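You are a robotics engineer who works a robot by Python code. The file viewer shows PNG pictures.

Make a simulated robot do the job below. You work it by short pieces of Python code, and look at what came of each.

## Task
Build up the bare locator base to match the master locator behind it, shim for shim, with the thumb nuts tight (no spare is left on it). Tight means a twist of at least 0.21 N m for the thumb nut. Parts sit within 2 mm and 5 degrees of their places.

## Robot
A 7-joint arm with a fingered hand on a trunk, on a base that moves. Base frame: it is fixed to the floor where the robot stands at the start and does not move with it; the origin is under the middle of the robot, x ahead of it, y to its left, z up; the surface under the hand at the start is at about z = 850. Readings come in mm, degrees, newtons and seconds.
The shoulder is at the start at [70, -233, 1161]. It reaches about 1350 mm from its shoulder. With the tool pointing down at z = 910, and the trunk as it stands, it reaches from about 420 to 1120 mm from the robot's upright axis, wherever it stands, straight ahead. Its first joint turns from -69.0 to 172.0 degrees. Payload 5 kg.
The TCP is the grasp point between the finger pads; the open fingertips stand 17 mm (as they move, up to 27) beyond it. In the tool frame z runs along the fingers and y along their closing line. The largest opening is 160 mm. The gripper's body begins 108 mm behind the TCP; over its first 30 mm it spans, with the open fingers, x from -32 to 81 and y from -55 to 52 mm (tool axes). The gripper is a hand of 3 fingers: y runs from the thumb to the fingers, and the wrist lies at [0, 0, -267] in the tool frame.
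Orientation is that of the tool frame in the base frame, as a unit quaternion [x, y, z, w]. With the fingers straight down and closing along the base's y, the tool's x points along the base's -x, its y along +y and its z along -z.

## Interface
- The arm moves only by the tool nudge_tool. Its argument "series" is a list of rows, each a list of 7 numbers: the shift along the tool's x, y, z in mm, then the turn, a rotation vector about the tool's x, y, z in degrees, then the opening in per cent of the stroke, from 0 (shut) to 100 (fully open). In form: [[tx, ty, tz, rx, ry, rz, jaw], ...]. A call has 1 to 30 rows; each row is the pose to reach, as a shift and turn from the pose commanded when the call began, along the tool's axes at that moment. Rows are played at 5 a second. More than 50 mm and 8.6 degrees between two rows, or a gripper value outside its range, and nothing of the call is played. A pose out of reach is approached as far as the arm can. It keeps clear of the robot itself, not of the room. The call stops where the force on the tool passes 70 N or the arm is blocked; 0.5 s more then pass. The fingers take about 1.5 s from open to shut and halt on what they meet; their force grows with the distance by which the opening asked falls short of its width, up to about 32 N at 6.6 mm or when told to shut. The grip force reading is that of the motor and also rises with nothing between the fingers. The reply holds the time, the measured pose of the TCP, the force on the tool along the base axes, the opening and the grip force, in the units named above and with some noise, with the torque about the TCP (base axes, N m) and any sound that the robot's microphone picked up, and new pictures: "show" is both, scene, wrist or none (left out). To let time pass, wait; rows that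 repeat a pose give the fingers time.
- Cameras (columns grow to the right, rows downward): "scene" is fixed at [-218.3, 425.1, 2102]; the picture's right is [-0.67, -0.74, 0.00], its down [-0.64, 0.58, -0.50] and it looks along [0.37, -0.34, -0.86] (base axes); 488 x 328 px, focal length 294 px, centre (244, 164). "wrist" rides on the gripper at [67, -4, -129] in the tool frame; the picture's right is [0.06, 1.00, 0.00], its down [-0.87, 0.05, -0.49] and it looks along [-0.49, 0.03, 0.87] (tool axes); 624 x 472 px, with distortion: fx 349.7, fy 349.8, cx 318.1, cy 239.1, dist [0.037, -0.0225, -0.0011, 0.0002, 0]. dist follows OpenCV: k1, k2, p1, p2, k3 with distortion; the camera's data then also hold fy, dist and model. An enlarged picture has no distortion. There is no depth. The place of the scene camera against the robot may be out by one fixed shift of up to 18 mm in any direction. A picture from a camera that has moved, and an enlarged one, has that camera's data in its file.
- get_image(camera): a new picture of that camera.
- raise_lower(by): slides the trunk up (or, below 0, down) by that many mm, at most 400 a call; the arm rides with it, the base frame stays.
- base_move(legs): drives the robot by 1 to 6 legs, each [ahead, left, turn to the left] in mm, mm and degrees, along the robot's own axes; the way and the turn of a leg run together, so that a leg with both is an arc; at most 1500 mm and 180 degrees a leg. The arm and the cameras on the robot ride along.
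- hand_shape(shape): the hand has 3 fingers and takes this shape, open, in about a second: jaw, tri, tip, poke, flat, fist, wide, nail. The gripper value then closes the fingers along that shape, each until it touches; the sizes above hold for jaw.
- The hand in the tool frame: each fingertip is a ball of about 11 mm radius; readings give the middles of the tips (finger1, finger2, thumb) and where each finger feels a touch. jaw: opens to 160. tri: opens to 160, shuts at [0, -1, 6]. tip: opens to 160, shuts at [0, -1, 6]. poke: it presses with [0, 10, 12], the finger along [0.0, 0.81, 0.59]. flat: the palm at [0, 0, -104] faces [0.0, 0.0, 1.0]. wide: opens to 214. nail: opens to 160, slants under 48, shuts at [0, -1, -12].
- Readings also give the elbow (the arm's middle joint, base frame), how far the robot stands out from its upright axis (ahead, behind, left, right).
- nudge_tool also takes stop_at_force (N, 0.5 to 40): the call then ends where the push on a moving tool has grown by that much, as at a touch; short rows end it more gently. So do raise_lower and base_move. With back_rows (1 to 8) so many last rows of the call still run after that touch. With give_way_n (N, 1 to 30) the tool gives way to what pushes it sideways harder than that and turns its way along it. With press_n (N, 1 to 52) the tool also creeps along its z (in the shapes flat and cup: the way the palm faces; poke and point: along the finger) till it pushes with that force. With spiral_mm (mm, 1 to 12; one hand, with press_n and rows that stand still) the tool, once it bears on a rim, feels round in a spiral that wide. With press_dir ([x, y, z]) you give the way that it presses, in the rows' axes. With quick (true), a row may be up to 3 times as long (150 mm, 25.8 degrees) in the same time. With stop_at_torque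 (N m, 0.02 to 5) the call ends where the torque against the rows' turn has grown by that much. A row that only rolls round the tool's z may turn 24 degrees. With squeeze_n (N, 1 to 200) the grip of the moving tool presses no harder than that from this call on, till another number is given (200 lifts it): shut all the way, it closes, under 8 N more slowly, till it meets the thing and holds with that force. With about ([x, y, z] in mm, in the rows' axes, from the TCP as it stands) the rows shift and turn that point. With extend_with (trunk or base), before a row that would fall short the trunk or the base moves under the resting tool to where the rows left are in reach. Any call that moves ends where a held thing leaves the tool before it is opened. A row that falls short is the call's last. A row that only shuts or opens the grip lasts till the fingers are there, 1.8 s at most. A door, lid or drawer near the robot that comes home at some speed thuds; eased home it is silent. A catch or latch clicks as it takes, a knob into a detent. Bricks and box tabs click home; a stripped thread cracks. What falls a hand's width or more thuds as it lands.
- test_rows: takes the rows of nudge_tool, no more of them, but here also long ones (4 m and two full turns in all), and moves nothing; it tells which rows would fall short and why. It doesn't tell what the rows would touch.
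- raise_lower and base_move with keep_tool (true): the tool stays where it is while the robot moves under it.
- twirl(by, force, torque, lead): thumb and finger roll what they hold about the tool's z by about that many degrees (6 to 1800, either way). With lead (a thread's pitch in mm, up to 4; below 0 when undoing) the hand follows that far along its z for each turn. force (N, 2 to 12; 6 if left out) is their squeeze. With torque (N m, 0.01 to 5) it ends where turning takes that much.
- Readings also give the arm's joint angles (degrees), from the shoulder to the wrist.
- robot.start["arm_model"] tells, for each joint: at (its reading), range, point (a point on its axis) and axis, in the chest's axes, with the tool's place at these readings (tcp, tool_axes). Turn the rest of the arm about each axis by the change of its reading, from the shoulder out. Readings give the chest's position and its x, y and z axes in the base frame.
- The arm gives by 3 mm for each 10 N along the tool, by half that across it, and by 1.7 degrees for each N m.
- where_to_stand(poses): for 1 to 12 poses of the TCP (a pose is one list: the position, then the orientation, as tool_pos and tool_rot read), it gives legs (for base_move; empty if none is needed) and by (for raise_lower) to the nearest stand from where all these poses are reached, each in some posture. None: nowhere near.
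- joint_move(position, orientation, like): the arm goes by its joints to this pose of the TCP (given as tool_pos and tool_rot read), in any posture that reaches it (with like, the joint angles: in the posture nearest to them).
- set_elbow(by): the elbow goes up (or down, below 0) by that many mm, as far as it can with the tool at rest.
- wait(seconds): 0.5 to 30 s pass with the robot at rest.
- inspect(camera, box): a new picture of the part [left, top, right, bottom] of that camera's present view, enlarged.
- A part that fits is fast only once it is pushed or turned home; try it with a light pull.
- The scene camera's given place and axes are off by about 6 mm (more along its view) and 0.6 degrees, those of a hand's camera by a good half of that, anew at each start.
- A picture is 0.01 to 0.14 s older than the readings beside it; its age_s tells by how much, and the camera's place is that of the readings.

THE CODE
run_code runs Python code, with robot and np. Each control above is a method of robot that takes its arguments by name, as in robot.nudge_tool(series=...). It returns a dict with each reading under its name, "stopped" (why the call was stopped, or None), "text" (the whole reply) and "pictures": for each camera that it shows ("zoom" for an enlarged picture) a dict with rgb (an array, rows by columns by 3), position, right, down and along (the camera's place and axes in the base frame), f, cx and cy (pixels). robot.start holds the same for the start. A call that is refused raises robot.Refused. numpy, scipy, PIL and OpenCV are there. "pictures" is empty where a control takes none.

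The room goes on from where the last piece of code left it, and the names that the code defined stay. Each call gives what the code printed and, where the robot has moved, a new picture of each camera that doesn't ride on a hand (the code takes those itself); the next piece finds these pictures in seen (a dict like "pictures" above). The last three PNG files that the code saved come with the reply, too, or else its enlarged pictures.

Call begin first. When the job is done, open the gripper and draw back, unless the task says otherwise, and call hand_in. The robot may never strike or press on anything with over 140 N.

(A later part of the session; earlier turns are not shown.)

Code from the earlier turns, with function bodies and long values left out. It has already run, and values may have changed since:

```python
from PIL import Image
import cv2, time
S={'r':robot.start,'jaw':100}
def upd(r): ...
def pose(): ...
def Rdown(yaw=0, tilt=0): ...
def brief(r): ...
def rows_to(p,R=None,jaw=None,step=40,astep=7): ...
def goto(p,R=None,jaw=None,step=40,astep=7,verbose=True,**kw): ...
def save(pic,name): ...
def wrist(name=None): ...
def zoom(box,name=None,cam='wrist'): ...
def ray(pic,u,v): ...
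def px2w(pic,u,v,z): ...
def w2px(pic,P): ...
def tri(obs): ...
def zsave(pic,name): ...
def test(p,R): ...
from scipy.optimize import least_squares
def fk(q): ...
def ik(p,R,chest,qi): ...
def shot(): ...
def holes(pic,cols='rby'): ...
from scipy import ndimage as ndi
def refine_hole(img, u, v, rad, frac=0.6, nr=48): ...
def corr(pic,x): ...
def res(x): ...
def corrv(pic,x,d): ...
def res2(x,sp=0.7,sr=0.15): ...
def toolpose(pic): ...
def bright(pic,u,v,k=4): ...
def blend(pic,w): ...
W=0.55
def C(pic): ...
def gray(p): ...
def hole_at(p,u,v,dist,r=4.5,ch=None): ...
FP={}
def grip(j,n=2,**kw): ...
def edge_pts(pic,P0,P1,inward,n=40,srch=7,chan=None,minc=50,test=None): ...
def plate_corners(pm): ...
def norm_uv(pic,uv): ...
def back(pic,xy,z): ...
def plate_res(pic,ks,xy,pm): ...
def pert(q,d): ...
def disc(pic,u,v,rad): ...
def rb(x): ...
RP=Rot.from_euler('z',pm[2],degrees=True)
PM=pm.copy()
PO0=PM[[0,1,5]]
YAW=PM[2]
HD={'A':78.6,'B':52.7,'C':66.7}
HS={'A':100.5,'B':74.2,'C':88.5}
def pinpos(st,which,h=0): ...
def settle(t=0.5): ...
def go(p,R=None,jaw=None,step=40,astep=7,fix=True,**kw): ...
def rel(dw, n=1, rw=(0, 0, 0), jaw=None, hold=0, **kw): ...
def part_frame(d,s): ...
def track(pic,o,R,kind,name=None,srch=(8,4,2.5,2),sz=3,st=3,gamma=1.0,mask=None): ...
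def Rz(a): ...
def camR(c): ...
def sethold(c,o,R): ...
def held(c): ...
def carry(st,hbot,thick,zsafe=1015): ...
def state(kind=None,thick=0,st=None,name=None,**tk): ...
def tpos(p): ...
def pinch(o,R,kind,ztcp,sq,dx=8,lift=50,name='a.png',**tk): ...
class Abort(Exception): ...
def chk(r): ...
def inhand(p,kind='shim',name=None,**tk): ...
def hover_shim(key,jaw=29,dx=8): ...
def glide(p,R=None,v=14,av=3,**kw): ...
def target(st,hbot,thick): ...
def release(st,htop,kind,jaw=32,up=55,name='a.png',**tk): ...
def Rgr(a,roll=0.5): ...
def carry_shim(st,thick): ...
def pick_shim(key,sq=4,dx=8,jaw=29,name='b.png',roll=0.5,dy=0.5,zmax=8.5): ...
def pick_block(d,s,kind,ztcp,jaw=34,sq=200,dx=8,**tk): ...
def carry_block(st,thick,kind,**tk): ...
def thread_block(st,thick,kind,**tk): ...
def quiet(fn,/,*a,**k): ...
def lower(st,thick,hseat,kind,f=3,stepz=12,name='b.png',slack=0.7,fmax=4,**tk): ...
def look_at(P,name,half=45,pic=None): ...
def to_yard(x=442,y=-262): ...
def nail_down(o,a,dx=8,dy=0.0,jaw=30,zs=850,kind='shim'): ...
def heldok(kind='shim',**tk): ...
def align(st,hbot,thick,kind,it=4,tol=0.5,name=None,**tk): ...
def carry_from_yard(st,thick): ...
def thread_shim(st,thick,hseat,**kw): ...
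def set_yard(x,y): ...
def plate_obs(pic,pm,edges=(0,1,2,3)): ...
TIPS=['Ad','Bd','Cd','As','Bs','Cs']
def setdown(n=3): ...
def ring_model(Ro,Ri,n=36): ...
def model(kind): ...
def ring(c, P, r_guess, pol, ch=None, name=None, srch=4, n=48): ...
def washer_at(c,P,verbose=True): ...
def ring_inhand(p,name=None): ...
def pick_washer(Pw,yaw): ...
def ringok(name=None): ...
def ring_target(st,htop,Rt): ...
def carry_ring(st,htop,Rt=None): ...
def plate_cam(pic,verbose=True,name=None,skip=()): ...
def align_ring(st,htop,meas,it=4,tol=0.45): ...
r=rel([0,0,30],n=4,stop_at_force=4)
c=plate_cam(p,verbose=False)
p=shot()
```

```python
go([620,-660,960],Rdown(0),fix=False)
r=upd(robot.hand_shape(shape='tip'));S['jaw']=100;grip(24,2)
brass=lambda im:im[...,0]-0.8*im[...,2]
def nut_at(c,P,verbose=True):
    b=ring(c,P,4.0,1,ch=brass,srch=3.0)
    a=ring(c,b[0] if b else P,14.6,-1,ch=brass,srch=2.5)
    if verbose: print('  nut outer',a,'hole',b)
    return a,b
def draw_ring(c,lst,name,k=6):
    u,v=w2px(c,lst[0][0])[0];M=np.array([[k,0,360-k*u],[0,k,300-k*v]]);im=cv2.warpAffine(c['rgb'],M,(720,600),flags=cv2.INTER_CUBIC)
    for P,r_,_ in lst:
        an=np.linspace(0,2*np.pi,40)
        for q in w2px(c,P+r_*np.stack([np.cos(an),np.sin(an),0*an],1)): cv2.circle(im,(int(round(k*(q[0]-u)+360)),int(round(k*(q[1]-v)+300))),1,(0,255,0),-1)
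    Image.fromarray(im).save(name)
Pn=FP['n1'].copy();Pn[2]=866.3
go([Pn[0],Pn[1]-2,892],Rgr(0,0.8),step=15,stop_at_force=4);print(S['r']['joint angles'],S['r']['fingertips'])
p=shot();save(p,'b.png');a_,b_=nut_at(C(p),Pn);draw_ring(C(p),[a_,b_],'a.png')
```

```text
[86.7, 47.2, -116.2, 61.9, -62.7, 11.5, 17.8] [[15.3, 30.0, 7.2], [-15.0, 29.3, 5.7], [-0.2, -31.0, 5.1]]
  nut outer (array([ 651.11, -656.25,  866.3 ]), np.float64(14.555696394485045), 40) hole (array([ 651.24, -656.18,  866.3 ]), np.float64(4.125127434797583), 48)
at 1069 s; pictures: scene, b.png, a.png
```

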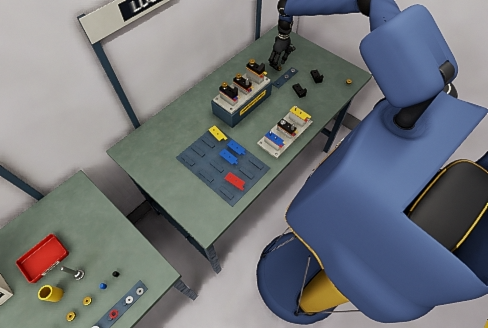

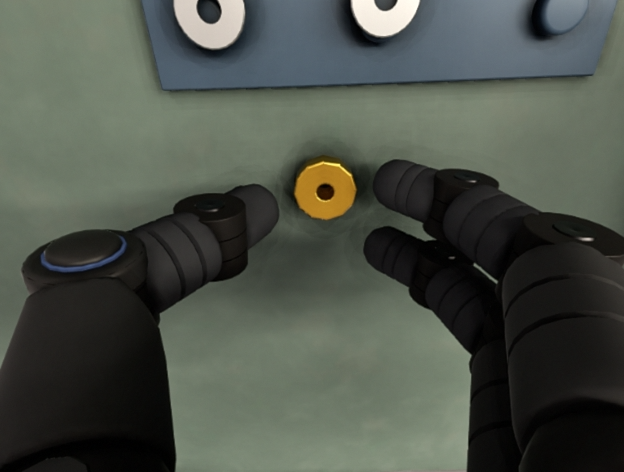

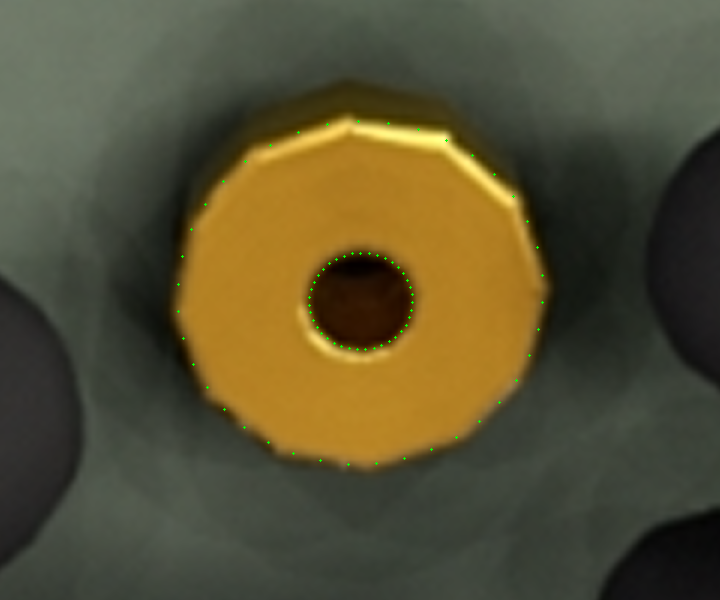

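```python
def nut_inhand(p,name=None):
    c=C(p);o,R=held(c);a,b=nut_at(c,o,False)
    tp,tR=toolpose(blend(p,W))
    print('  in tool',tR.inv().apply(b[0]-tp),'outer',tR.inv().apply(a[0]-tp),'R %.2f r %.2f'%(a[1],b[1]),a[2],b[2],'open',S['r']['opening'],'touch',S['r'].get('touch'))
    sethold(c,b[0],Rz(0))
    if name: save(zoom([240,160,410,300]),name)
    return a,b
def pick_nut(Pn,yaw,sq=8):
    Rw=Rgr(yaw,0.3);grip(22,2)
    for k in range(4):
        p=shot();a_,b_=nut_at(C(p),Pn);Pn=b_[0];tg=Pn-Rw.apply([0,0.8,0]);tg[2]=886;d=tg-tpos(p);print('  off',d)
        if np.linalg.norm(d[:2])<0.7 and abs(d[2])<2: break
        goto(pose()[0]+d,Rw,verbose=False,stop_at_force=3)
    r=rel([0,0,-15],n=6,stop_at_force=2.5);chk(r)
    r=upd(robot.nudge_tool(series=[[0,0,0,0,0,0,S['jaw']]]*6,press_n=2));brief(r);print(r.get('touch'))
    r=rel([0,0,1.0],n=1)
    p=shot();sethold(C(p),Pn,Rz(0));nut_inhand(p)
    if tpos(p)[2]>871.5: raise Abort('not down')
    r=grip(0,n=3,squeeze_n=sq);brief(r);print(r['fingertips'])
    nut_inhand(shot())
    r=rel([0,0,8],n=3);chk(r);p=shot();nut_inhand(p,'a.png');save(p,'b.png')
pick_nut(b_[0],0)
```

```text
nut outer (array([ 651.09, -656.23,  866.3 ]), np.float64(14.548567809715728), 40) hole (array([ 651.24, -656.19,  866.3 ]), np.float64(4.12828260727806), 48)
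  off [-1.2   1.11 -7.43]
  nut outer (array([ 651.62, -657.09,  866.3 ]), np.float64(14.526193468961903), 39) hole (array([ 651.74, -656.99,  866.3 ]), np.float64(4.149858631933781), 48)
  off [-0.02  0.06  0.84]
t 1074.9 pos [650.4, -658.1, 869.3] rot [0.002, 1.0, 0.005, -0.002] F [-0.2, -0.6, 2.0] T [-0.11, -0.01, 0.01] open 35.6 gf 0.0 stop None
[None, None, [-2.7, -32.7, 19.5]]
  in tool [-0.57  1.43  3.23] outer [-0.56  1.41  3.23] R 14.57 r 4.20 40 48 open 35.6 touch [None, None, [-1.6, -32.9, 19.6]]
t 1077.3 pos [650.2, -657.9, 869.4] rot [0.002, 1.0, 0.005, -0.002] F [-0.5, -1.2, 1.0] T [-0.05, 0.01, 0.0] open 19.3 gf 6.3 stop None
[[15.2, 20.7, 6.0], [-15.1, 20.2, 6.1], [0.8, -22.3, 5.1]]
  in tool [-0.8   3.25  3.25] outer [-0.83  3.19  3.24] R 14.62 r 4.23 36 48 open 18.5 touch [[8.7, 15.6, 5.1], [-10.2, 11.6, 5.6], [0.5, -13.9, 8.0]]
  in tool [-0.98  3.36  3.25] outer [-0.99  3.3   3.25] R 14.65 r 4.24 32 48 open 19.0 touch [[8.9, 15.4, 5.8], [-10.2, 12.3, 5.8], [2.0, -12.2, 4.4]]
at 1079 s; pictures: scene, a.png, b.png
```

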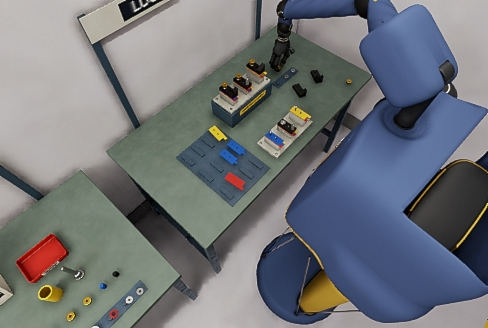

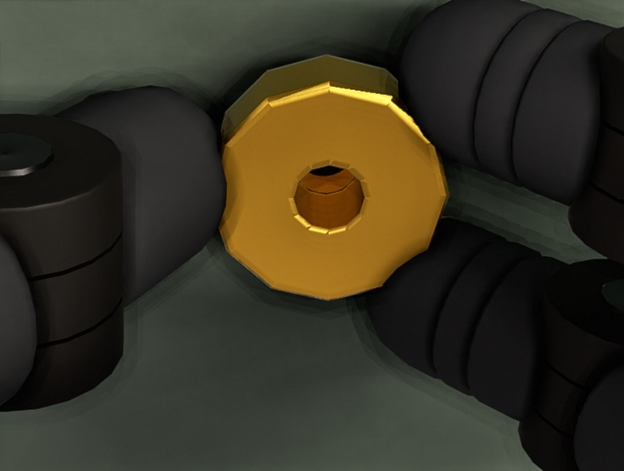

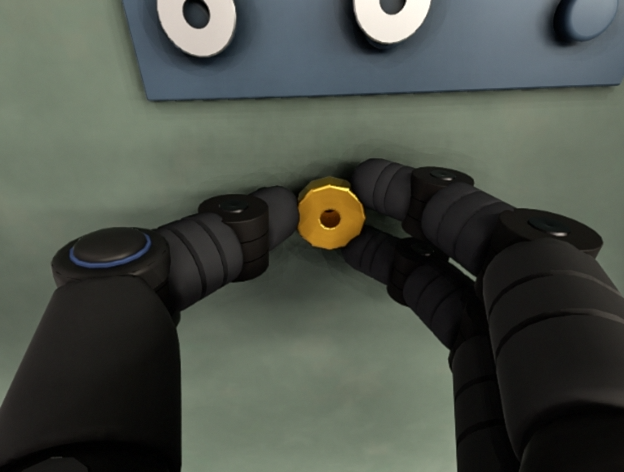

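```python
def nutok(name=None):
    p=shot()
    if S['r']['opening']<14 or sum(t is not None for t in (S['r'].get('touch') or []))<2: raise Abort('lost')
    return nut_inhand(p,name)
def carry_nut(st,htop,via=((490,-610),)):
    Rt=Rgr(YAW,0.3);p0=pose()[0]
    glide([p0[0],p0[1],930],v=10);nutok()
    for w in via: glide([w[0],w[1],935],v=14)
    pt=ring_target(st,htop,Rt)
    glide([450,-525,max(pt[2]+22,960)],Rt,v=12,av=4);nutok()
    glide([440,pt[1]+8,pt[2]+22],Rt,v=12)
    pt=ring_target(st,htop,Rt)
    glide(pt+[0,0,20],Rt,v=12);nutok()
    glide(pt,Rt,v=5,stop_at_force=3)
carry_nut('B',HS['B']+16.3+6)
p=align_ring('B',HS['B']+16.3+2,nut_inhand);save(p,'b.png');save(zoom([240,160,410,300]),'a.png')
```

```text
in tool [-0.94  3.35  3.25] outer [-0.91  3.22  3.25] R 14.60 r 4.21 28 48 open 19.0 touch [[9.1, 15.0, 5.7], [-9.7, 11.4, 6.1], [1.9, -11.7, 5.0]]
  in tool [-1.02  3.47  3.25] outer [-0.96  3.45  3.25] R 14.48 r 4.17 28 48 open 18.7 touch [[8.5, 15.0, 5.6], [-9.6, 12.3, 6.0], [2.1, -12.3, 5.6]]
  in tool [-1.01  3.46  3.25] outer [-0.99  3.37  3.25] R 14.53 r 4.20 27 48 open 18.7 touch [[7.8, 14.8, 6.9], [-10.0, 12.0, 6.0], [2.2, -12.3, 4.7]]
  in tool [-1.05  3.47  3.25] outer [-0.95  3.38  3.25] R 14.53 r 4.20 25 48 open 18.7 touch [[8.2, 15.6, 6.4], [-9.5, 11.9, 5.4], [2.1, -11.4, 4.7]]
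plate: inl [0 0 0 0] of 0 corr [ 0.31 -0.41 -0.35 -0.03  0.01  0.09] [('Ad', array([-0.2, -0.6])), ('Bd', array([-0.1, -0.1])), ('Cd', array([-0.1, -0. ])), ('As', array([0.4, 0.9]))]
  err [-1.53 -1.61 -4.07]
  in tool [-0.91  2.68  3.24] outer [-0.84  2.52  3.24] R 14.68 r 4.31 25 48 open 19.2 touch [[8.0, 13.8, 5.7], [-10.2, 10.9, 6.0], [1.7, -12.1, 4.7]]
plate: inl [0 0 0 0] of 0 corr [-0.17 -0.05 -0.68 -0.02  0.02  0.02] [('Ad', array([-0.2, -0.5])), ('Bd', array([-0.1, -0.1])), ('Cd', array([-0.1,  0. ])), ('As', array([0.4, 1.8]))]
  err [0.18 1.01 0.5 ]
  in tool [-0.89  2.94  3.24] outer [-0.77  2.91  3.24] R 14.53 r 4.24 26 48 open 17.4 touch [[7.6, 15.1, 5.4], [-10.5, 11.8, 4.7], [1.5, -12.2, 5.1]]
plate: inl [0 0 0 0] of 0 corr [-0.49  0.42 -1.03 -0.02  0.02  0.06] [('Ad', array([-0.2, -0.7])), ('Bd', array([-0.1, -0.1])), ('Cd', array([-0.1,  0. ])), ('As', array([0.4, 0.9]))]
  err [0.57 0.54 0.07]
  in tool [-0.89  2.96  3.24] outer [-0.79  2.89  3.24] R 14.52 r 4.23 23 48 open 17.4 touch [[7.5, 14.6, 5.5], [-9.8, 12.0, 6.1], [2.0, -11.9, 4.8]]
plate: inl [0 0 0 0] of 0 corr [ 0.2   0.03 -0.57 -0.02  0.01  0.01] [('Ad', array([-0.2, -0.5])), ('Bd', array([-0.1, -0.1])), ('Cd', array([-0.1,  0.1])), ('As', array([0.4, 1.8]))]
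  err [ 0.3  -0.41 -0.27]
  in tool [-0.88  2.96  3.24] outer [-0.75  2.91  3.24] R 14.52 r 4.25 23 48 open 17.4 touch [[8.0, 14.2, 6.1], [-9.8, 11.8, 6.6], [2.7, -11.9, 4.8]]
plate: inl [0 0 4 0] of 10 corr [ 0.48 -0.45 -0.7   0.01  0.    0.01] [('Ad', array([-0.2, -0.5])), ('Bd', array([-0.2, -0. ])), ('Cd', array([-0.2, -0.1])), ('As', array([0.3, 1.8]))]
  err [0.02 0.02 0.33]
at 1107 s; pictures: scene, b.png, a.png
```

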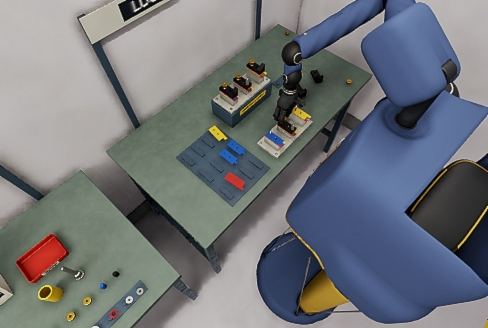

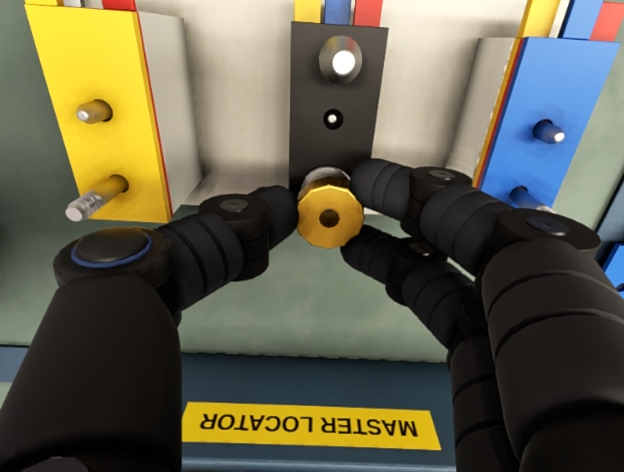

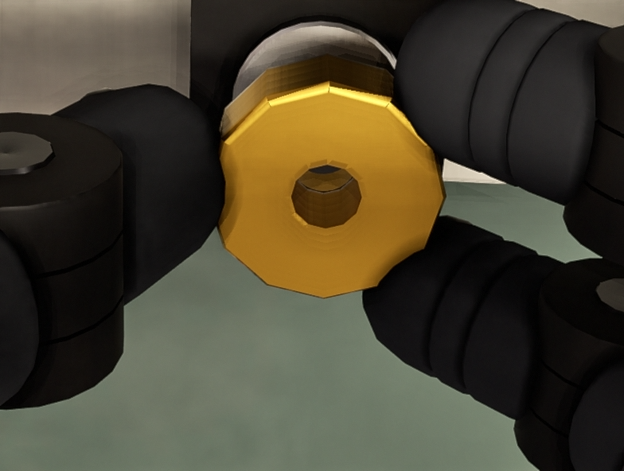

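```python
def nut_state(st,name=None,verbose=True):
    p=shot();nut_inhand(p,name);c=plate_cam(p,verbose=False,skip=(st+'s',));q=RP.inv().apply(held(c)[0]-pinpos(st,'s'))
    print('  nut top at',q,'bottom below tip %.1f'%(HS[st]+16.3-q[2]),'F',S['r']['wrist_force'],'T',S['r']['wrist_torque']);return q,p
r=rel([0,0,-7],n=10,stop_at_force=2.5);brief(r);chk(r)
q,p=nut_state('B')
r=upd(robot.nudge_tool(series=[[0,0,0,0,0,0,0]]*6,press_n=3));print(r['text'])
q,p=nut_state('B','a.png')
```

```text
t 1109.7 pos [326.7, -342.1, 954.1] rot [-0.041, 0.999, 0.003, 0.001] F [0.5, 0.6, -0.6] T [0.0, -0.02, -0.04] open 17.4 gf 7.5 stop None
  in tool [-0.96  3.04  3.24] outer [-0.86  2.95  3.24] R 14.63 r 4.18 26 48 open 17.4 touch [[8.7, 15.0, 6.1], [-10.4, 12.1, 5.7], [2.6, -12.2, 5.3]]
  nut top at [-0.24 -0.23 85.27] bottom below tip 5.2 F [1.2, 0.6, -0.2] T [-0.01, -0.02, 0.02]
clock: 1111.8
tool_pos: [326.5, -342.2, 948.9]
tool_rot: [-0.041, 0.999, 0.003, 0.002]
wrist_force: [3.1, -0.2, 3.5]
mean force: [1.74, 0.04, 0.08]
wrist_torque: [-0.01, -0.02, 0.03]
opening: 17.0
gripper_force: 8.3
shape: tip
fingertips: [[15.6, 19.3, 5.3], [-15.9, 19.2, 6.1], [0.5, -21.1, 4.9]]
touch: [[8.0, 14.2, 5.4], [-9.4, 12.8, 5.8], [1.9, -12.2, 5.3]]
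joint angles: [89.2, 53.1, -114.6, 126.7, -69.4, -15.5, 65.9]
elbow: [215.4, -722.4, 1463.9]
joints allow a turn about the tool's z of: [110.0, -240.0]
trunk travel left (down, up): [-874.0, 66.0]
robot x, y, heading: [-216.6, -59.7, -0.3]
stands out: [639.0, 280.0, 280.0, 759.0]
chest position: [-210.2, -64.6, 1484.0]
chest axes: [[1.0, -0.0049, -0.004], [0.005, 1.0, 0.0045], [0.004, -0.0045, 1.0]]
  in tool [-1.6   3.23  3.25] outer [-1.4   3.26  3.25] R 14.55 r 4.15 30 48 open 17.0 touch [[8.5, 14.2, 5.8], [-9.7, 11.8, 5.2], [2.6, -11.3, 5.4]]
  nut top at [ 0.93 -0.05 80.87] bottom below tip 9.6 F [2.8, 0.7, 3.1] T [-0.02, -0.03, -0.01]
at 1112 s; pictures: scene, a.png
```

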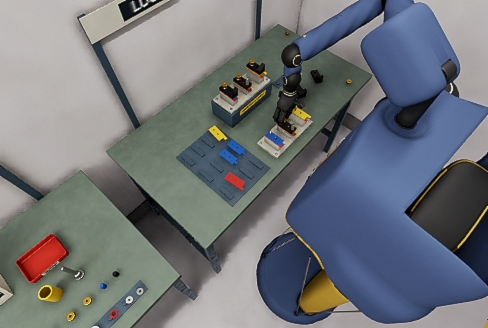

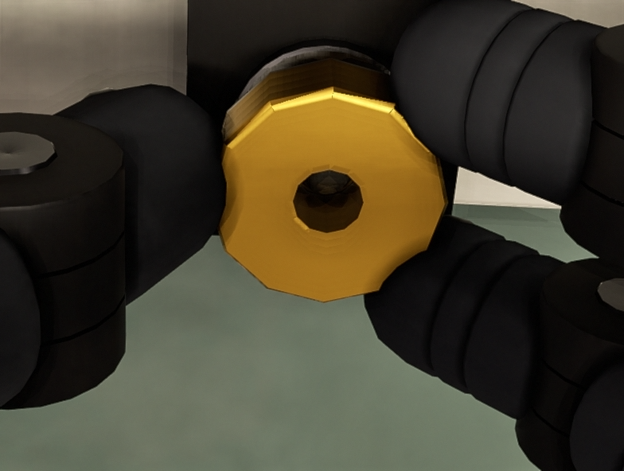

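```python
def nut_height(st,p=None,name=None,hguess=80):
    # nut is on the stud's axis: find the height at which its ring is centred on that axis
    p=p or shot();c=plate_cam(p,verbose=False,skip=(st+'s',));h=hguess
    for k in range(3):
        P=pinpos(st,'s',h);a,b=nut_at(c,P,False);m=(a[0]+b[0])/2
        d=m-c['position'];t=((P-c['position'])[:2]@d[:2])/(d[:2]@d[:2]);h=(c['position']+d*t)[2]-PO0[2]
    print('  nut top h %.2f  R %.2f r %.2f'%(h,a[1],b[1]),'lateral',RP.inv().apply(m-P)[:2], 'tool z',tpos(p)[2]-PO0[2])
    if name: save(zoom([240,160,410,300]),name)
    return h
h0=nut_height('B',p)
r=upd(robot.twirl(by=360,lead=1.25,torque=0.15));print(r['text'])
h1=nut_height('B',name='a.png')
```

```text
nut top h 82.50  R 14.37 r 4.10 lateral [ 0.02 -0.15] tool z 84.67013193640742
clock: 1155.6
tool_pos: [327.4, -339.3, 946.6]
tool_rot: [-0.042, 0.999, 0.003, 0.002]
wrist_force: [0.6, -2.0, -0.3]
mean force: [-0.55, 0.48, -0.44]
wrist_torque: [0.0, 0.01, -0.01]
opening: 23.4
gripper_force: 0.0
shape: tip
fingertips: [[15.0, 19.9, 6.6], [-15.2, 20.7, 5.7], [-0.6, -23.7, 4.0]]
touch: [[9.2, 11.6, 6.9], [-8.1, 13.5, 6.2], [-2.5, -13.5, 3.9]]
joint angles: [69.3, 55.2, -88.4, 125.9, -84.1, -18.8, 64.4]
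elbow: [182.7, -736.5, 1362.6]
trunk travel left (down, up): [-874.0, 66.0]
robot x, y, heading: [-216.6, -59.8, -0.3]
stands out: [646.0, 280.0, 280.0, 760.0]
chest position: [-211.2, -66.2, 1482.1]
chest axes: [[1.0, -0.0051, -0.0037], [0.0051, 1.0, 0.0048], [0.0036, -0.0048, 1.0]]
fingers rolled: 360.0
strokes: 7
  nut top h 81.68  R 14.39 r 4.11 lateral [ 0.02 -0.11] tool z 82.89776976117366
at 1156 s; pictures: scene, a.png
```

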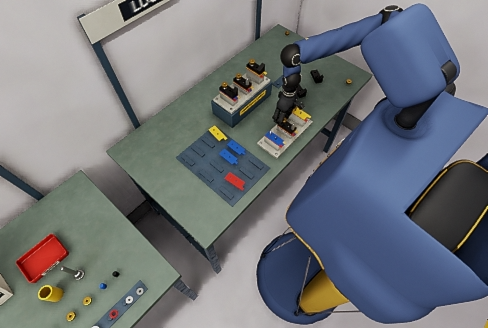

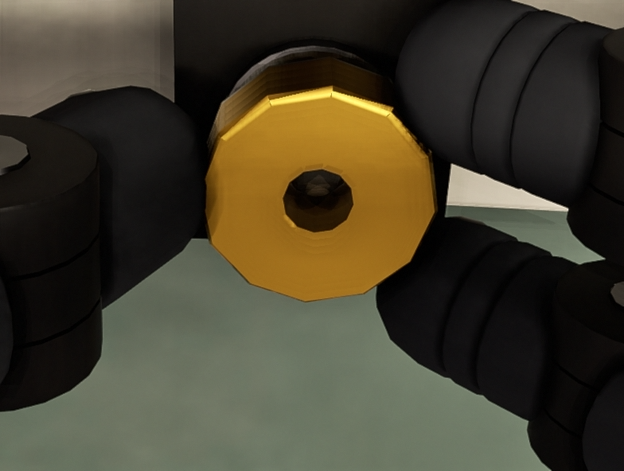

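```python
r=upd(robot.set_elbow(by=90));brief(r);print(r['joint angles'],r['elbow'])
h1=nut_height('B')
r=upd(robot.twirl(by=720,lead=1.25,torque=0.15));print(r['text'])
h2=nut_height('B',name='a.png')
```

```text
t 1157.8 pos [327.3, -339.7, 946.9] rot [-0.042, 0.999, 0.002, 0.002] F [0.6, -1.9, 1.9] T [-0.03, 0.01, -0.01] open 22.1 gf 0.1 stop None
[85.2, 53.7, -109.7, 126.3, -72.2, -16.4, 65.5] [210.3, -728.9, 1444.0]
  nut top h 81.61  R 14.39 r 4.11 lateral [ 0.02 -0.1 ] tool z 83.25129872872765
clock: 1225.2
tool_pos: [326.5, -339.4, 950.6]
tool_rot: [0.713, 0.701, 0.008, -0.003]
wrist_force: [-0.3, 0.0, 0.5]
mean force: [0.21, -0.22, 0.3]
wrist_torque: [0.02, 0.03, -0.02]
opening: 50.1
gripper_force: 0.0
shape: tip
fingertips: [[14.6, 36.6, 7.6], [-15.2, 35.8, 6.0], [0.0, -37.2, 5.7]]
joint angles: [67.5, 55.6, -86.7, 125.8, -84.0, -19.5, 159.2]
elbow: [173.7, -735.5, 1355.3]
trunk travel left (down, up): [-881.0, 59.0]
robot x, y, heading: [-216.6, -59.7, -0.3]
stands out: [645.0, 280.0, 280.0, 763.0]
chest position: [-211.0, -66.0, 1489.5]
chest axes: [[1.0, -0.005, -0.0036], [0.0051, 1.0, 0.0047], [0.0036, -0.0047, 1.0]]
fingers rolled: 571.0
strokes: 7
  nut top h 79.30  R 14.39 r 4.26 lateral [0.24 0.01] tool z 85.99071293542283
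at 1226 s; pictures: scene, a.png
```

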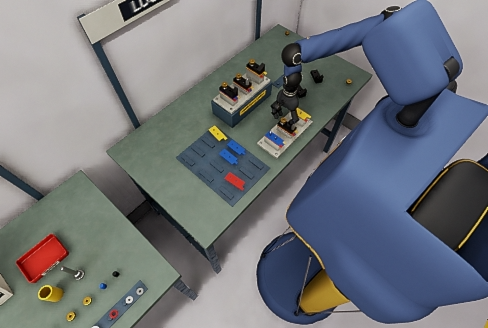

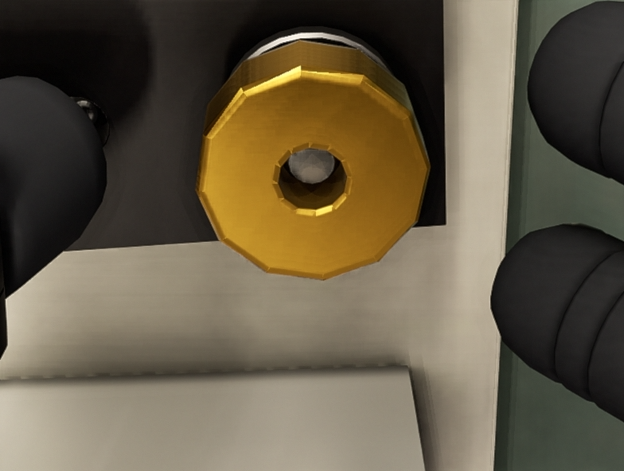

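```python
print({k:v for k,v in r.items() if k not in('text','pictures')})
p=shot();save(p,'a.png');print(S['r']['text'])
save(zoom([200,60,420,230],cam='scene'),'b.png')
```

```text
{'stopped': None, 'clock': 1225.2, 'tool_pos': [326.5, -339.4, 950.6], 'tool_rot': [0.713, 0.701, 0.008, -0.003], 'wrist_force': [-0.3, 0.0, 0.5], 'mean force': [0.21, -0.22, 0.3], 'wrist_torque': [0.02, 0.03, -0.02], 'opening': 50.1, 'gripper_force': 0.0, 'shape': 'tip', 'fingertips': [[14.6, 36.6, 7.6], [-15.2, 35.8, 6.0], [0.0, -37.2, 5.7]], 'joint angles': [67.5, 55.6, -86.7, 125.8, -84.0, -19.5, 159.2], 'elbow': [173.7, -735.5, 1355.3], 'trunk travel left (down, up)': [-881.0, 59.0], 'robot x, y, heading': [-216.6, -59.7, -0.3], 'stands out': [645.0, 280.0, 280.0, 763.0], 'chest position': [-211.0, -66.0, 1489.5], 'chest axes': [[1.0, -0.005, -0.0036], [0.0051, 1.0, 0.0047], [0.0036, -0.0047, 1.0]], 'fingers rolled': 571.0, 'strokes': 7}
clock: 1226.2
tool_pos: [326.5, -339.4, 950.6]
tool_rot: [0.713, 0.701, 0.008, -0.003]
wrist_force: [0.1, -0.3, -0.3]
mean force: [0.07, 0.0, -0.16]
wrist_torque: [0.01, 0.02, 0.03]
opening: 50.1
gripper_force: 0.1
shape: tip
fingertips: [[14.6, 36.6, 7.6], [-15.2, 35.8, 6.0], [0.0, -37.2, 5.7]]
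joint angles: [67.5, 55.6, -86.7, 125.8, -84.0, -19.5, 159.2]
elbow: [173.7, -735.5, 1355.3]
trunk travel left (down, up): [-881.0, 59.0]
robot x, y, heading: [-216.6, -59.7, -0.3]
stands out: [645.0, 280.0, 280.0, 763.0]
chest position: [-211.0, -66.0, 1489.5]
chest axes: [[1.0, -0.005, -0.0036], [0.005, 1.0, 0.0047], [0.0036, -0.0047, 1.0]]
at 1226 s; pictures: scene, a.png, b.png
```

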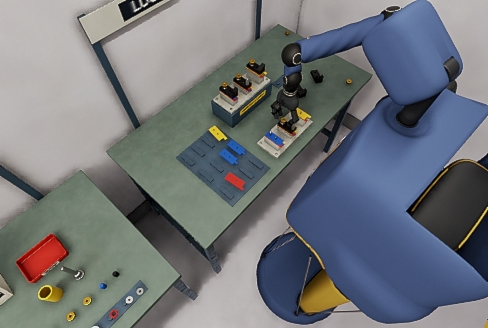

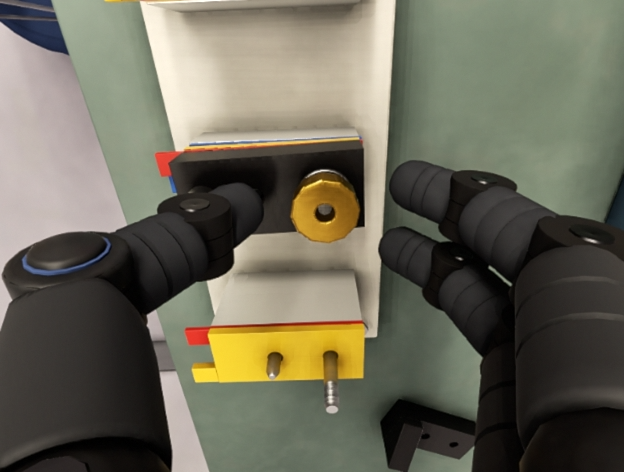

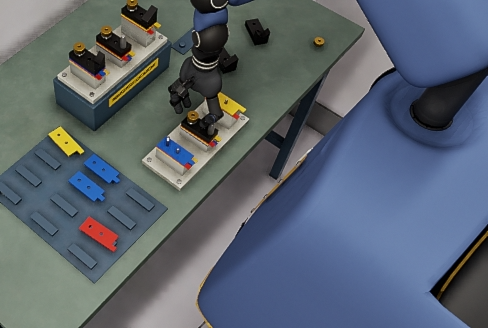

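```python
r=rel([0,0,45],n=5,stop_at_force=4);chk(r);settle()
r=upd(robot.set_elbow(by=110));settle()
def nut_tcp(st,h,yaw,off=(0,2.5)):
    R=Rgr(yaw,0.3);P=pinpos(st,'s',h)-R.apply([off[0],off[1],0]);P[2]+=1.0;return P,R
P,R=nut_tcp('B',79.3,YAW)
go(P+[0,0,35],R,jaw=18,fix=False);print(S['r']['joint angles'])
p=shot();h=nut_height('B',p,'a.png')
go(P+[0,0,14],R,step=8,stop_at_force=3)
def centre_on_nut(st,h,dz,off=(0,2.5),it=3):
    for k in range(it):
        p=shot();c=C(p);a,b=nut_at(c,pinpos(st,'s',h),False);m=(a[0]+b[0])/2;tp,tR=toolpose(blend(p,W))
        tg=m-tR.apply([off[0],off[1],0]);tg[2]=m[2]+dz;d=tg-tp;print('  centre',d)
        if np.linalg.norm(d[:2])<0.6 and abs(d[2])<1: break
        r=rel(d,n=max(2,int(np.linalg.norm(d)/2.5)),stop_at_force=3);chk(r)
    return p
centre_on_nut('B',h,14);p=centre_on_nut('B',h,1.5);save(p,'b.png');print(S['r']['text'])
```

```text
[97.1, 50.4, -124.2, 127.2, -63.7, -13.3, 67.1]
  nut top h 79.03  R 14.69 r 4.30 lateral [ 0.01 -0.1 ] tool z 116.7777719530792
  centre [ 0.26 -0.99 -1.13]
  centre [-0.1   0.46  0.96]
  centre [ -0.08   0.49 -11.54]
  centre [-0.66 -0.22 -0.63]
  centre [0.12 0.7  0.33]
clock: 1243.9
tool_pos: [329.7, -340.2, 945.3]
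tool_rot: [-0.042, 0.999, 0.003, 0.0]
wrist_force: [0.3, -0.3, 0.5]
wrist_torque: [0.01, -0.01, -0.01]
opening: 27.3
gripper_force: 0.1
shape: tip
fingertips: [[14.8, 24.5, 7.4], [-15.0, 24.4, 7.2], [0.3, -26.4, 5.2]]
joint angles: [93.4, 49.9, -124.5, 124.9, -61.6, -15.9, 65.1]
elbow: [236.7, -704.0, 1507.8]
joints allow a turn about the tool's z of: [110.0, -240.0]
trunk travel left (down, up): [-898.0, 42.0]
robot x, y, heading: [-216.6, -59.7, -0.3]
stands out: [642.0, 280.0, 280.0, 744.0]
chest position: [-210.7, -65.8, 1507.6]
chest axes: [[1.0, -0.005, -0.0039], [0.0051, 1.0, 0.0045], [0.0039, -0.0046, 1.0]]
at 1244 s; pictures: scene, a.png, b.png
```

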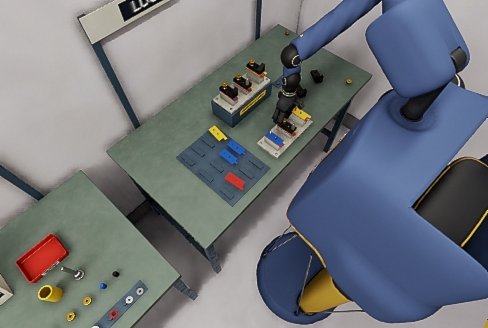

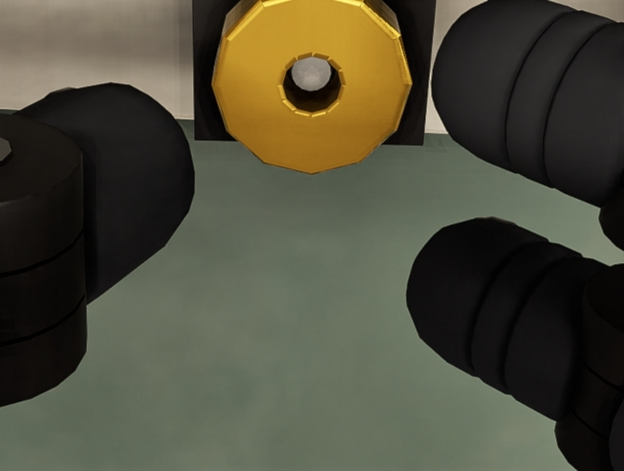

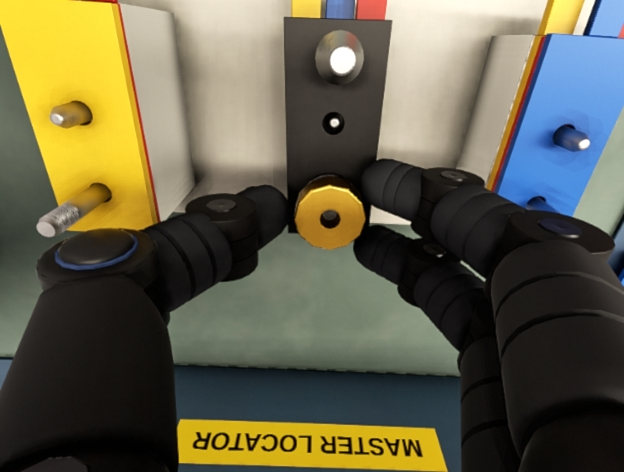

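```python
def nut_phase(c,P):
    g=brass(c['rgb'].astype(float));an=np.linspace(0,2*np.pi,360,endpoint=False);U=np.stack([np.cos(an),np.sin(an),0*an],1)
    rr=np.arange(13,16.5,0.03);uv=w2px(c,(P+U[:,None,:]*rr[None,:,None]).reshape(-1,3)).reshape(360,len(rr),2)
    pr=ndi.map_coordinates(g,[uv[...,1],uv[...,0]],order=1);G=-ndi.gaussian_filter1d(pr,6,axis=1,order=1);e=rr[G.argmax(1)]
    e=e-ndi.median_filter(e,31,mode='wrap');e=np.clip(e,-0.35,0.35);z=(e*np.exp(12j*an)).sum()
    return (np.degrees(np.angle(z))/12)%30,abs(z)/360
def tool_yaw(): 
    x=pose()[1].apply([-1,0,0]);return np.degrees(np.arctan2(x[1],x[0]))
def nut_look(st,h):
    p=shot();c=C(p);a,b=nut_at(c,pinpos(st,'s',h),False);m=(a[0]+b[0])/2;tp,tR=toolpose(blend(p,W))
    return p,tR.inv().apply(m-tp),nut_phase(c,m)
def spin(deg,about,rate=5,dz=0,hold=1,**kw):
    n=int(np.ceil(abs(deg)/rate));assert n+hold<=30
    rows=[[0,0,dz*i/n,0,0,deg*i/n,S['jaw']] for i in range(1,n+1)]
    r=upd(robot.nudge_tool(series=[[float(x) for x in w] for w in rows+[rows[-1]]*hold],about=[float(about[0]),float(about[1]),0.],**kw));return r
def recentre(st,h,yaw,dz=1.5,off=(0,2.5)):
    for k in range(3):
        p=shot();c=C(p);a,b=nut_at(c,pinpos(st,'s',h),False);m=(a[0]+b[0])/2;tp,tR=toolpose(blend(p,W))
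        Rt=Rgr(yaw,0.3);tg=m-Rt.apply([off[0],off[1],0]);tg[2]=m[2]+dz;d=tg-tp;rw=(Rt*tR.inv()).as_rotvec(degrees=True)
        if np.linalg.norm(d[:2])<0.8 and abs(d[2])<1.2 and np.linalg.norm(rw[:2])<0.6: break
        if np.linalg.norm(d)>6 or np.linalg.norm(rw)>8: raise Abort('recentre %s %s'%(d,rw))
        r=rel(d*0.85,n=2,rw=rw*0.85,stop_at_force=3);chk(r)
def stroke(st,h,amp=37,sq=12,tq=0.15,rate=5,opn=21):
    if S['jaw']!=opn: grip(opn,2)
    back=tool_yaw()-(YAW+amp)
    if abs(back)>3: r=spin(back,(0,2.5),rate=8,stop_at_force=4);chk(r)
    recentre(st,h,YAW+amp)
    r=grip(0,n=2,squeeze_n=sq);p,q,ph0=nut_look(st,h);y0=tool_yaw();T0=S['r']['wrist_torque'][2]
    r=spin(2*amp,q,rate=rate,dz=1.25*2*amp/360,stop_at_torque=tq);stp=r['stopped'];Tn=r['wrist_torque'][2]
    p,q1,ph1=nut_look(st,h);y1=tool_yaw();rr=S['r']
    print('turn %.0f  slip(mod30) %.1f  amp %.2f/%.2f  Tz %.2f -> %.2f, %.2f  F'%(y0-y1,((y0-y1)-(ph0[0]-ph1[0])+15)%30-15,ph0[1],ph1[1],T0,Tn,rr['wrist_torque'][2]),rr['wrist_force'],'nut',q1[:2],'q5',rr['joint angles'][4],'STOP' if stp else '')
    return y0-y1,stp
h=79.0
for i in range(3):
    t,stp=stroke('B',h);h-=1.25*t/360
    if stp: print(stp);break
save(wrist(),'a.png')
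```

```text
turn 74  slip(mod30) 1.0  amp 0.08/0.09  Tz 0.00 -> 0.01, 0.02  F [4.3, -4.5, -0.6] nut [0.02 2.72] q5 -65.7 
turn 74  slip(mod30) 4.6  amp 0.09/0.06  Tz -0.05 -> -0.01, -0.01  F [5.7, -6.0, -0.3] nut [-0.28  2.65] q5 -66.3 
turn 74  slip(mod30) -1.3  amp 0.07/0.07  Tz 0.02 -> 0.06, 0.02  F [2.7, -1.2, 0.7] nut [-0.94  2.11] q5 -66.5
at 1279 s; pictures: scene, a.png
```

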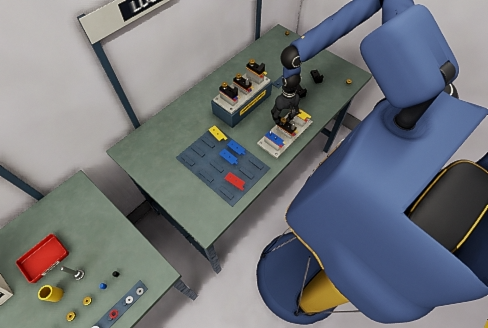

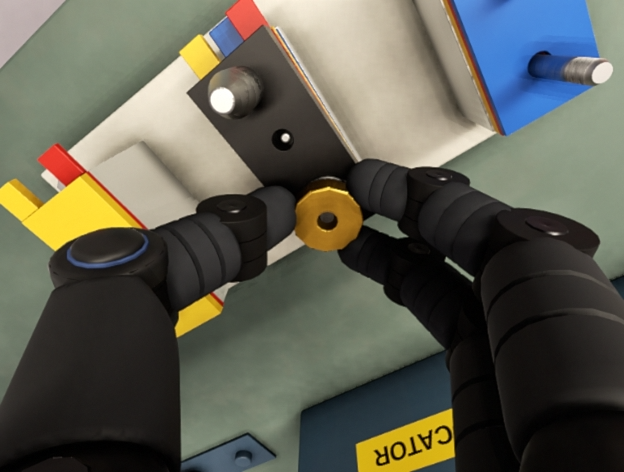

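```python
for i in range(9):
    t,stp=stroke('B',h);h=max(77.3,h-1.25*t/360)
    if stp: print(stp);break
nut_height('B',name='a.png');print(S['r']['text'])
```

```text
turn 73  slip(mod30) 5.1  amp 0.09/0.08  Tz -0.01 -> 0.05, 0.01  F [2.9, -6.3, 1.3] nut [-0.36  1.96] q5 -66.4 
turn 74  slip(mod30) 2.3  amp 0.08/0.06  Tz 0.00 -> 0.00, 0.03  F [4.4, -2.8, 0.0] nut [-0.3   2.91] q5 -66.7 
turn 74  slip(mod30) -2.3  amp 0.08/0.09  Tz 0.01 -> -0.02, 0.03  F [2.6, -2.7, 1.4] nut [-0.44  2.16] q5 -66.9 
turn 74  slip(mod30) 5.2  amp 0.08/0.08  Tz -0.04 -> -0.03, 0.04  F [2.3, -3.8, 1.3] nut [-0.29  2.93] q5 -67.6 
turn 74  slip(mod30) 2.9  amp 0.08/0.07  Tz 0.02 -> 0.14, 0.14  F [2.3, -2.2, 0.5] nut [-0.15  2.11] q5 -67.9 
turn 57  slip(mod30) -14.4  amp 0.09/0.08  Tz -0.06 -> 0.03, 0.00  F [-1.3, -0.4, 0.8] nut [-1.11  2.78] q5 -68.0 STOP
stopped in row 13: the torque grew by the amount asked; the commanded pose is now the measured one
  nut top h 77.58  R 14.42 r 4.19 lateral [-0.03 -0.13] tool z 77.55624628357236
clock: 1346.3
tool_pos: [326.2, -341.8, 942.2]
tool_rot: [0.125, 0.992, 0.002, -0.003]
wrist_force: [-0.4, -1.4, 1.1]
mean force: [-1.19, -0.93, 0.61]
wrist_torque: [-0.01, 0.0, 0.05]
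opening: 17.8
gripper_force: 12.0
shape: tip
fingertips: [[14.9, 18.6, 6.1], [-15.2, 18.7, 6.6], [-0.2, -21.2, 4.9]]
touch: [[10.1, 11.6, 5.5], [-9.0, 12.5, 5.8], [-1.3, -12.1, 4.6]]
joint angles: [82.7, 52.5, -112.6, 123.1, -67.9, -18.8, 81.7]
elbow: [214.4, -717.8, 1465.7]
trunk travel left (down, up): [-916.0, 24.0]
robot x, y, heading: [-216.6, -59.7, -0.3]
stands out: [648.0, 280.0, 280.0, 755.0]
chest position: [-211.1, -66.7, 1526.3]
chest axes: [[1.0, -0.005, -0.0037], [0.0051, 1.0, 0.0047], [0.0037, -0.0047, 1.0]]
at 1346 s; pictures: scene, a.png
```

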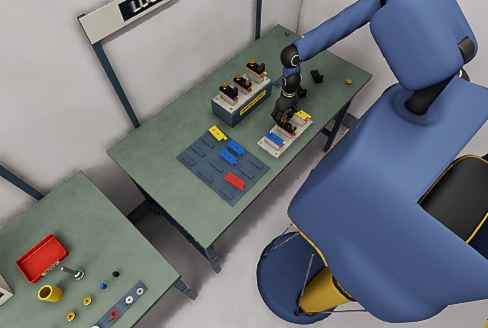

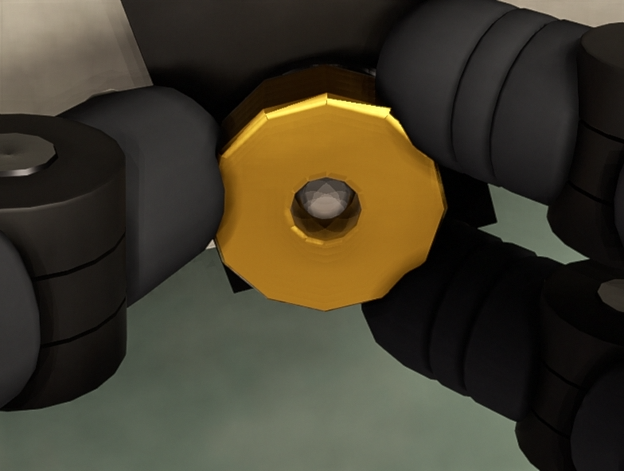

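```python
def tz(n=4,q=(0,2.5,0)):
    Ts=[];Fs=[]
    for i in range(n):
        r=settle();Ts.append(r['wrist_torque']);Fs.append(r.get('mean force',r['wrist_force']))
        if 'sound' in r['text']: print([l for l in r['text'].split('\n') if 'sound' in l])
    T=np.mean(Ts,0);F=np.mean(Fs,0);d=pose()[1].apply([q[0],q[1],0])/1000
    return (T-np.cross(d,F))[2],F
def tighten(st,h,goal=0.32,amp=30,step=3,maxturn=60):
    grip(21,2);t0,_=tz(6);print('zero',round(t0,3))
    back=tool_yaw()-(YAW+amp)
    if abs(back)>3: r=spin(back,(0,2.5),rate=8,stop_at_force=4);chk(r)
    recentre(st,h,YAW+amp,dz=1.5)
    r=grip(0,n=3,squeeze_n=200);p,q,ph0=nut_look(st,h);y0=tool_yaw();t,F=tz(3,q);print('gripped',round(t-t0,3),F,S['r']['gripper_force'],q)
    while y0-tool_yaw()<maxturn:
        r=spin(step if t-t0<goal-0.1 else step/2,q,rate=1.5,hold=0)
        if 'sound' in r['text']: print([l for l in r['text'].split('\n') if 'sound' in l])
        t,F=tz(3,q);p,q,ph=nut_look(st,h)
        print('  hand %.1f nut(mod30) %.1f  twist %.3f'%(y0-tool_yaw(),(ph0[0]-ph[0]+5)%30-5,t-t0),F)
        if t-t0>=goal: break
    t,F=tz(8,q);print('held twist %.3f'%(t-t0));return t-t0
tw=tighten('B',77.5)
```

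```text
zero 0.008
gripped -0.078 [ 1.29 -1.99  0.18] 31.5 [-0.39  3.16  1.36]
  hand 2.3 nut(mod30) 0.7  twist 0.050 [ 3.24 -3.21 -0.12]
  hand 5.1 nut(mod30) 1.5  twist 0.153 [ 1.95 -1.74 -0.04]
  hand 8.2 nut(mod30) 2.9  twist 0.190 [ 1.25 -2.15 -0.04]
  hand 11.2 nut(mod30) 5.0  twist 0.169 [ 1.72 -2.27  0.08]
  hand 14.2 nut(mod30) 8.4  twist 0.186 [ 0.81 -3.28  0.91]
  hand 17.1 nut(mod30) 11.1  twist 0.199 [-0.33 -4.36 -0.01]
  hand 20.2 nut(mod30) 13.5  twist 0.180 [ 4.33 -4.19 -0.11]
  hand 22.9 nut(mod30) 14.6  twist 0.206 [ 0.59 -4.43  0.02]
  hand 26.2 nut(mod30) 18.5  twist 0.210 [ 0.78 -4.62 -0.26]
  hand 29.2 nut(mod30) 20.0  twist 0.228 [ 1.88 -3.03  0.12]
  hand 30.8 nut(mod30) 22.1  twist 0.221 [ 2.   -2.41  0.06]
  hand 32.3 nut(mod30) 23.4  twist 0.204 [ 0.28 -4.49 -0.14]
  hand 35.2 nut(mod30) -3.7  twist 0.237 [ 0.42 -2.95 -0.1 ]
  hand 36.8 nut(mod30) -2.1  twist 0.237 [-0.04 -3.87 -0.08]
  hand 38.1 nut(mod30) -1.9  twist 0.242 [ 2.22 -2.81 -0.14]
  hand 39.7 nut(mod30) -0.6  twist 0.223 [ 2.46 -2.77 -0.1 ]
  hand 41.2 nut(mod30) 1.6  twist 0.225 [ 3.82 -5.23  0.  ]
  hand 42.5 nut(mod30) 1.4  twist 0.244 [ 2.01 -6.44 -0.01]
  hand 44.0 nut(mod30) 3.1  twist 0.246 [ 1.59 -7.06  0.64]
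  hand 45.8 nut(mod30) 5.6  twist 0.229 [-0.52 -5.14  1.19]
  hand 47.2 nut(mod30) 7.6  twist 0.270 [-0.16 -4.13 -0.09]
  hand 48.6 nut(mod30) 9.2  twist 0.267 [-0.1  -4.21  0.13]
  hand 50.1 nut(mod30) 10.9  twist 0.258 [ 2.01 -5.71 -0.21]
  hand 51.7 nut(mod30) 11.8  twist 0.271 [ 1.61 -5.72  0.08]
  hand 53.1 nut(mod30) 13.5  twist 0.260 [ 2.28 -6.2   0.06]
  hand 54.6 nut(mod30) 14.5  twist 0.246 [ 0.16 -4.43 -0.33]
  hand 56.1 nut(mod30) 16.0  twist 0.269 [ 1.68 -5.88 -0.26]
  hand 57.7 nut(mod30) 17.9  twist 0.276 [-0.02 -4.19  0.23]
  hand 59.2 nut(mod30) 18.7  twist 0.287 [ 2.02 -5.94 -0.2 ]
  hand 60.6 nut(mod30) 19.8  twist 0.281 [ 2.23 -6.12  0.03]
held twist 0.283
at 1441 s; pictures: scene
```

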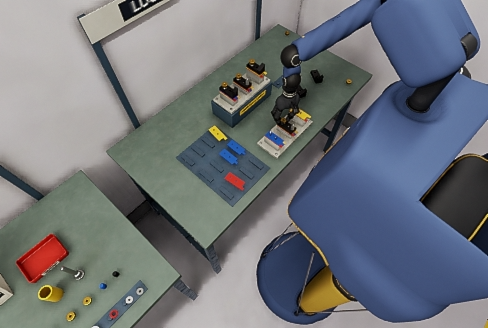

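```python
p,q,ph0=nut_look('B',77.3)
for i in range(3):
    r=spin(5,q,rate=1.7,hold=0);t,F=tz(5,q);p,q,ph=nut_look('B',77.3);print(round(tool_yaw(),1),round(t-0.008,3),F,round((ph0[0]-ph[0]+5)%30-5,1),[l for l in r['text'].split('\n') if 'sound' in l])
def leave_nut(st):
    r=grip(21,2);r=rel([0,0,45],n=6,stop_at_force=5);chk(r);settle()
    go(pose()[0]+[0,0,15],Rdown(YAW),fix=False)
    p=shot();nut_height(st,p,hguess=HS[st]+3);zsave(look_at(pinpos(st,'s',HS[st]-5),None,35,p),'a.png')
leave_nut('B');print(S['r']['joint angles'],S['r']['chest position'])
```

```text
-30.9 0.304 [ 2.09 -7.    0.13] 5.1 []
-35.9 0.314 [ 1.85 -7.29  0.  ] 10.8 []
-40.7 0.341 [ 0.17 -5.14 -0.01] 14.7 []
  nut top h 77.03  R 14.61 r 4.24 lateral [ 0.02 -0.25] tool z 139.71251269826257
[87.6, 53.7, -110.5, 127.8, -72.9, -15.2, 67.0] [-210.2, -65.8, 1523.3]
at 1460 s; pictures: scene, a.png
```

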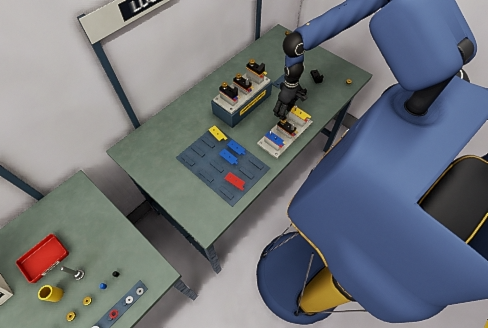

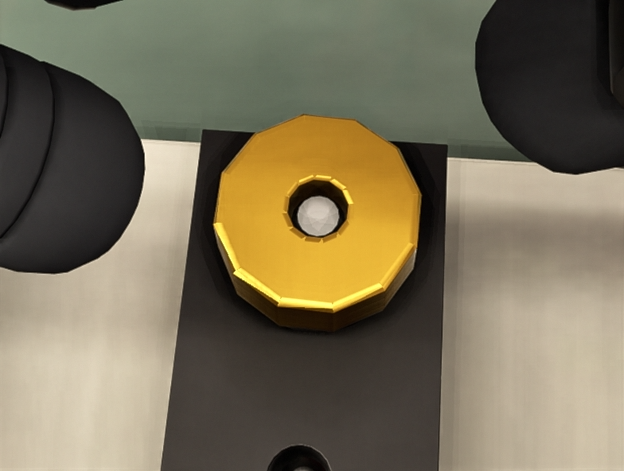

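```python
go([420,-600,1030],Rdown(0),fix=False)
r=upd(robot.set_elbow(by=60));settle()
r=upd(robot.hand_shape(shape='jaw'));S['jaw']=100;grip(35,2)
def hover_head(d,s):
    o,a=part_frame(d,s);o[2]=868;cen=o+Rz(a).apply([7,0,0])
    go([cen[0],cen[1],985],Rdown(a),fix=False,jaw=35)
    go([cen[0],cen[1],915],Rdown(a),step=15,stop_at_force=5)
    p=shot();save(p,'b.png');o,R=track(C(p),o,Rz(a),'head','a.png',srch=(4,2.5,2),sz=0.5,st=0.3);return o,R
o,R=hover_head(FP['Vd'],FP['Vs'])
```

```text
track: inl 88/106 med 0.10  o [ 450.67 -768.6   867.98] rpy [ -0.55  -0.26 -29.71]
at 1475 s; pictures: scene, b.png, a.png
```

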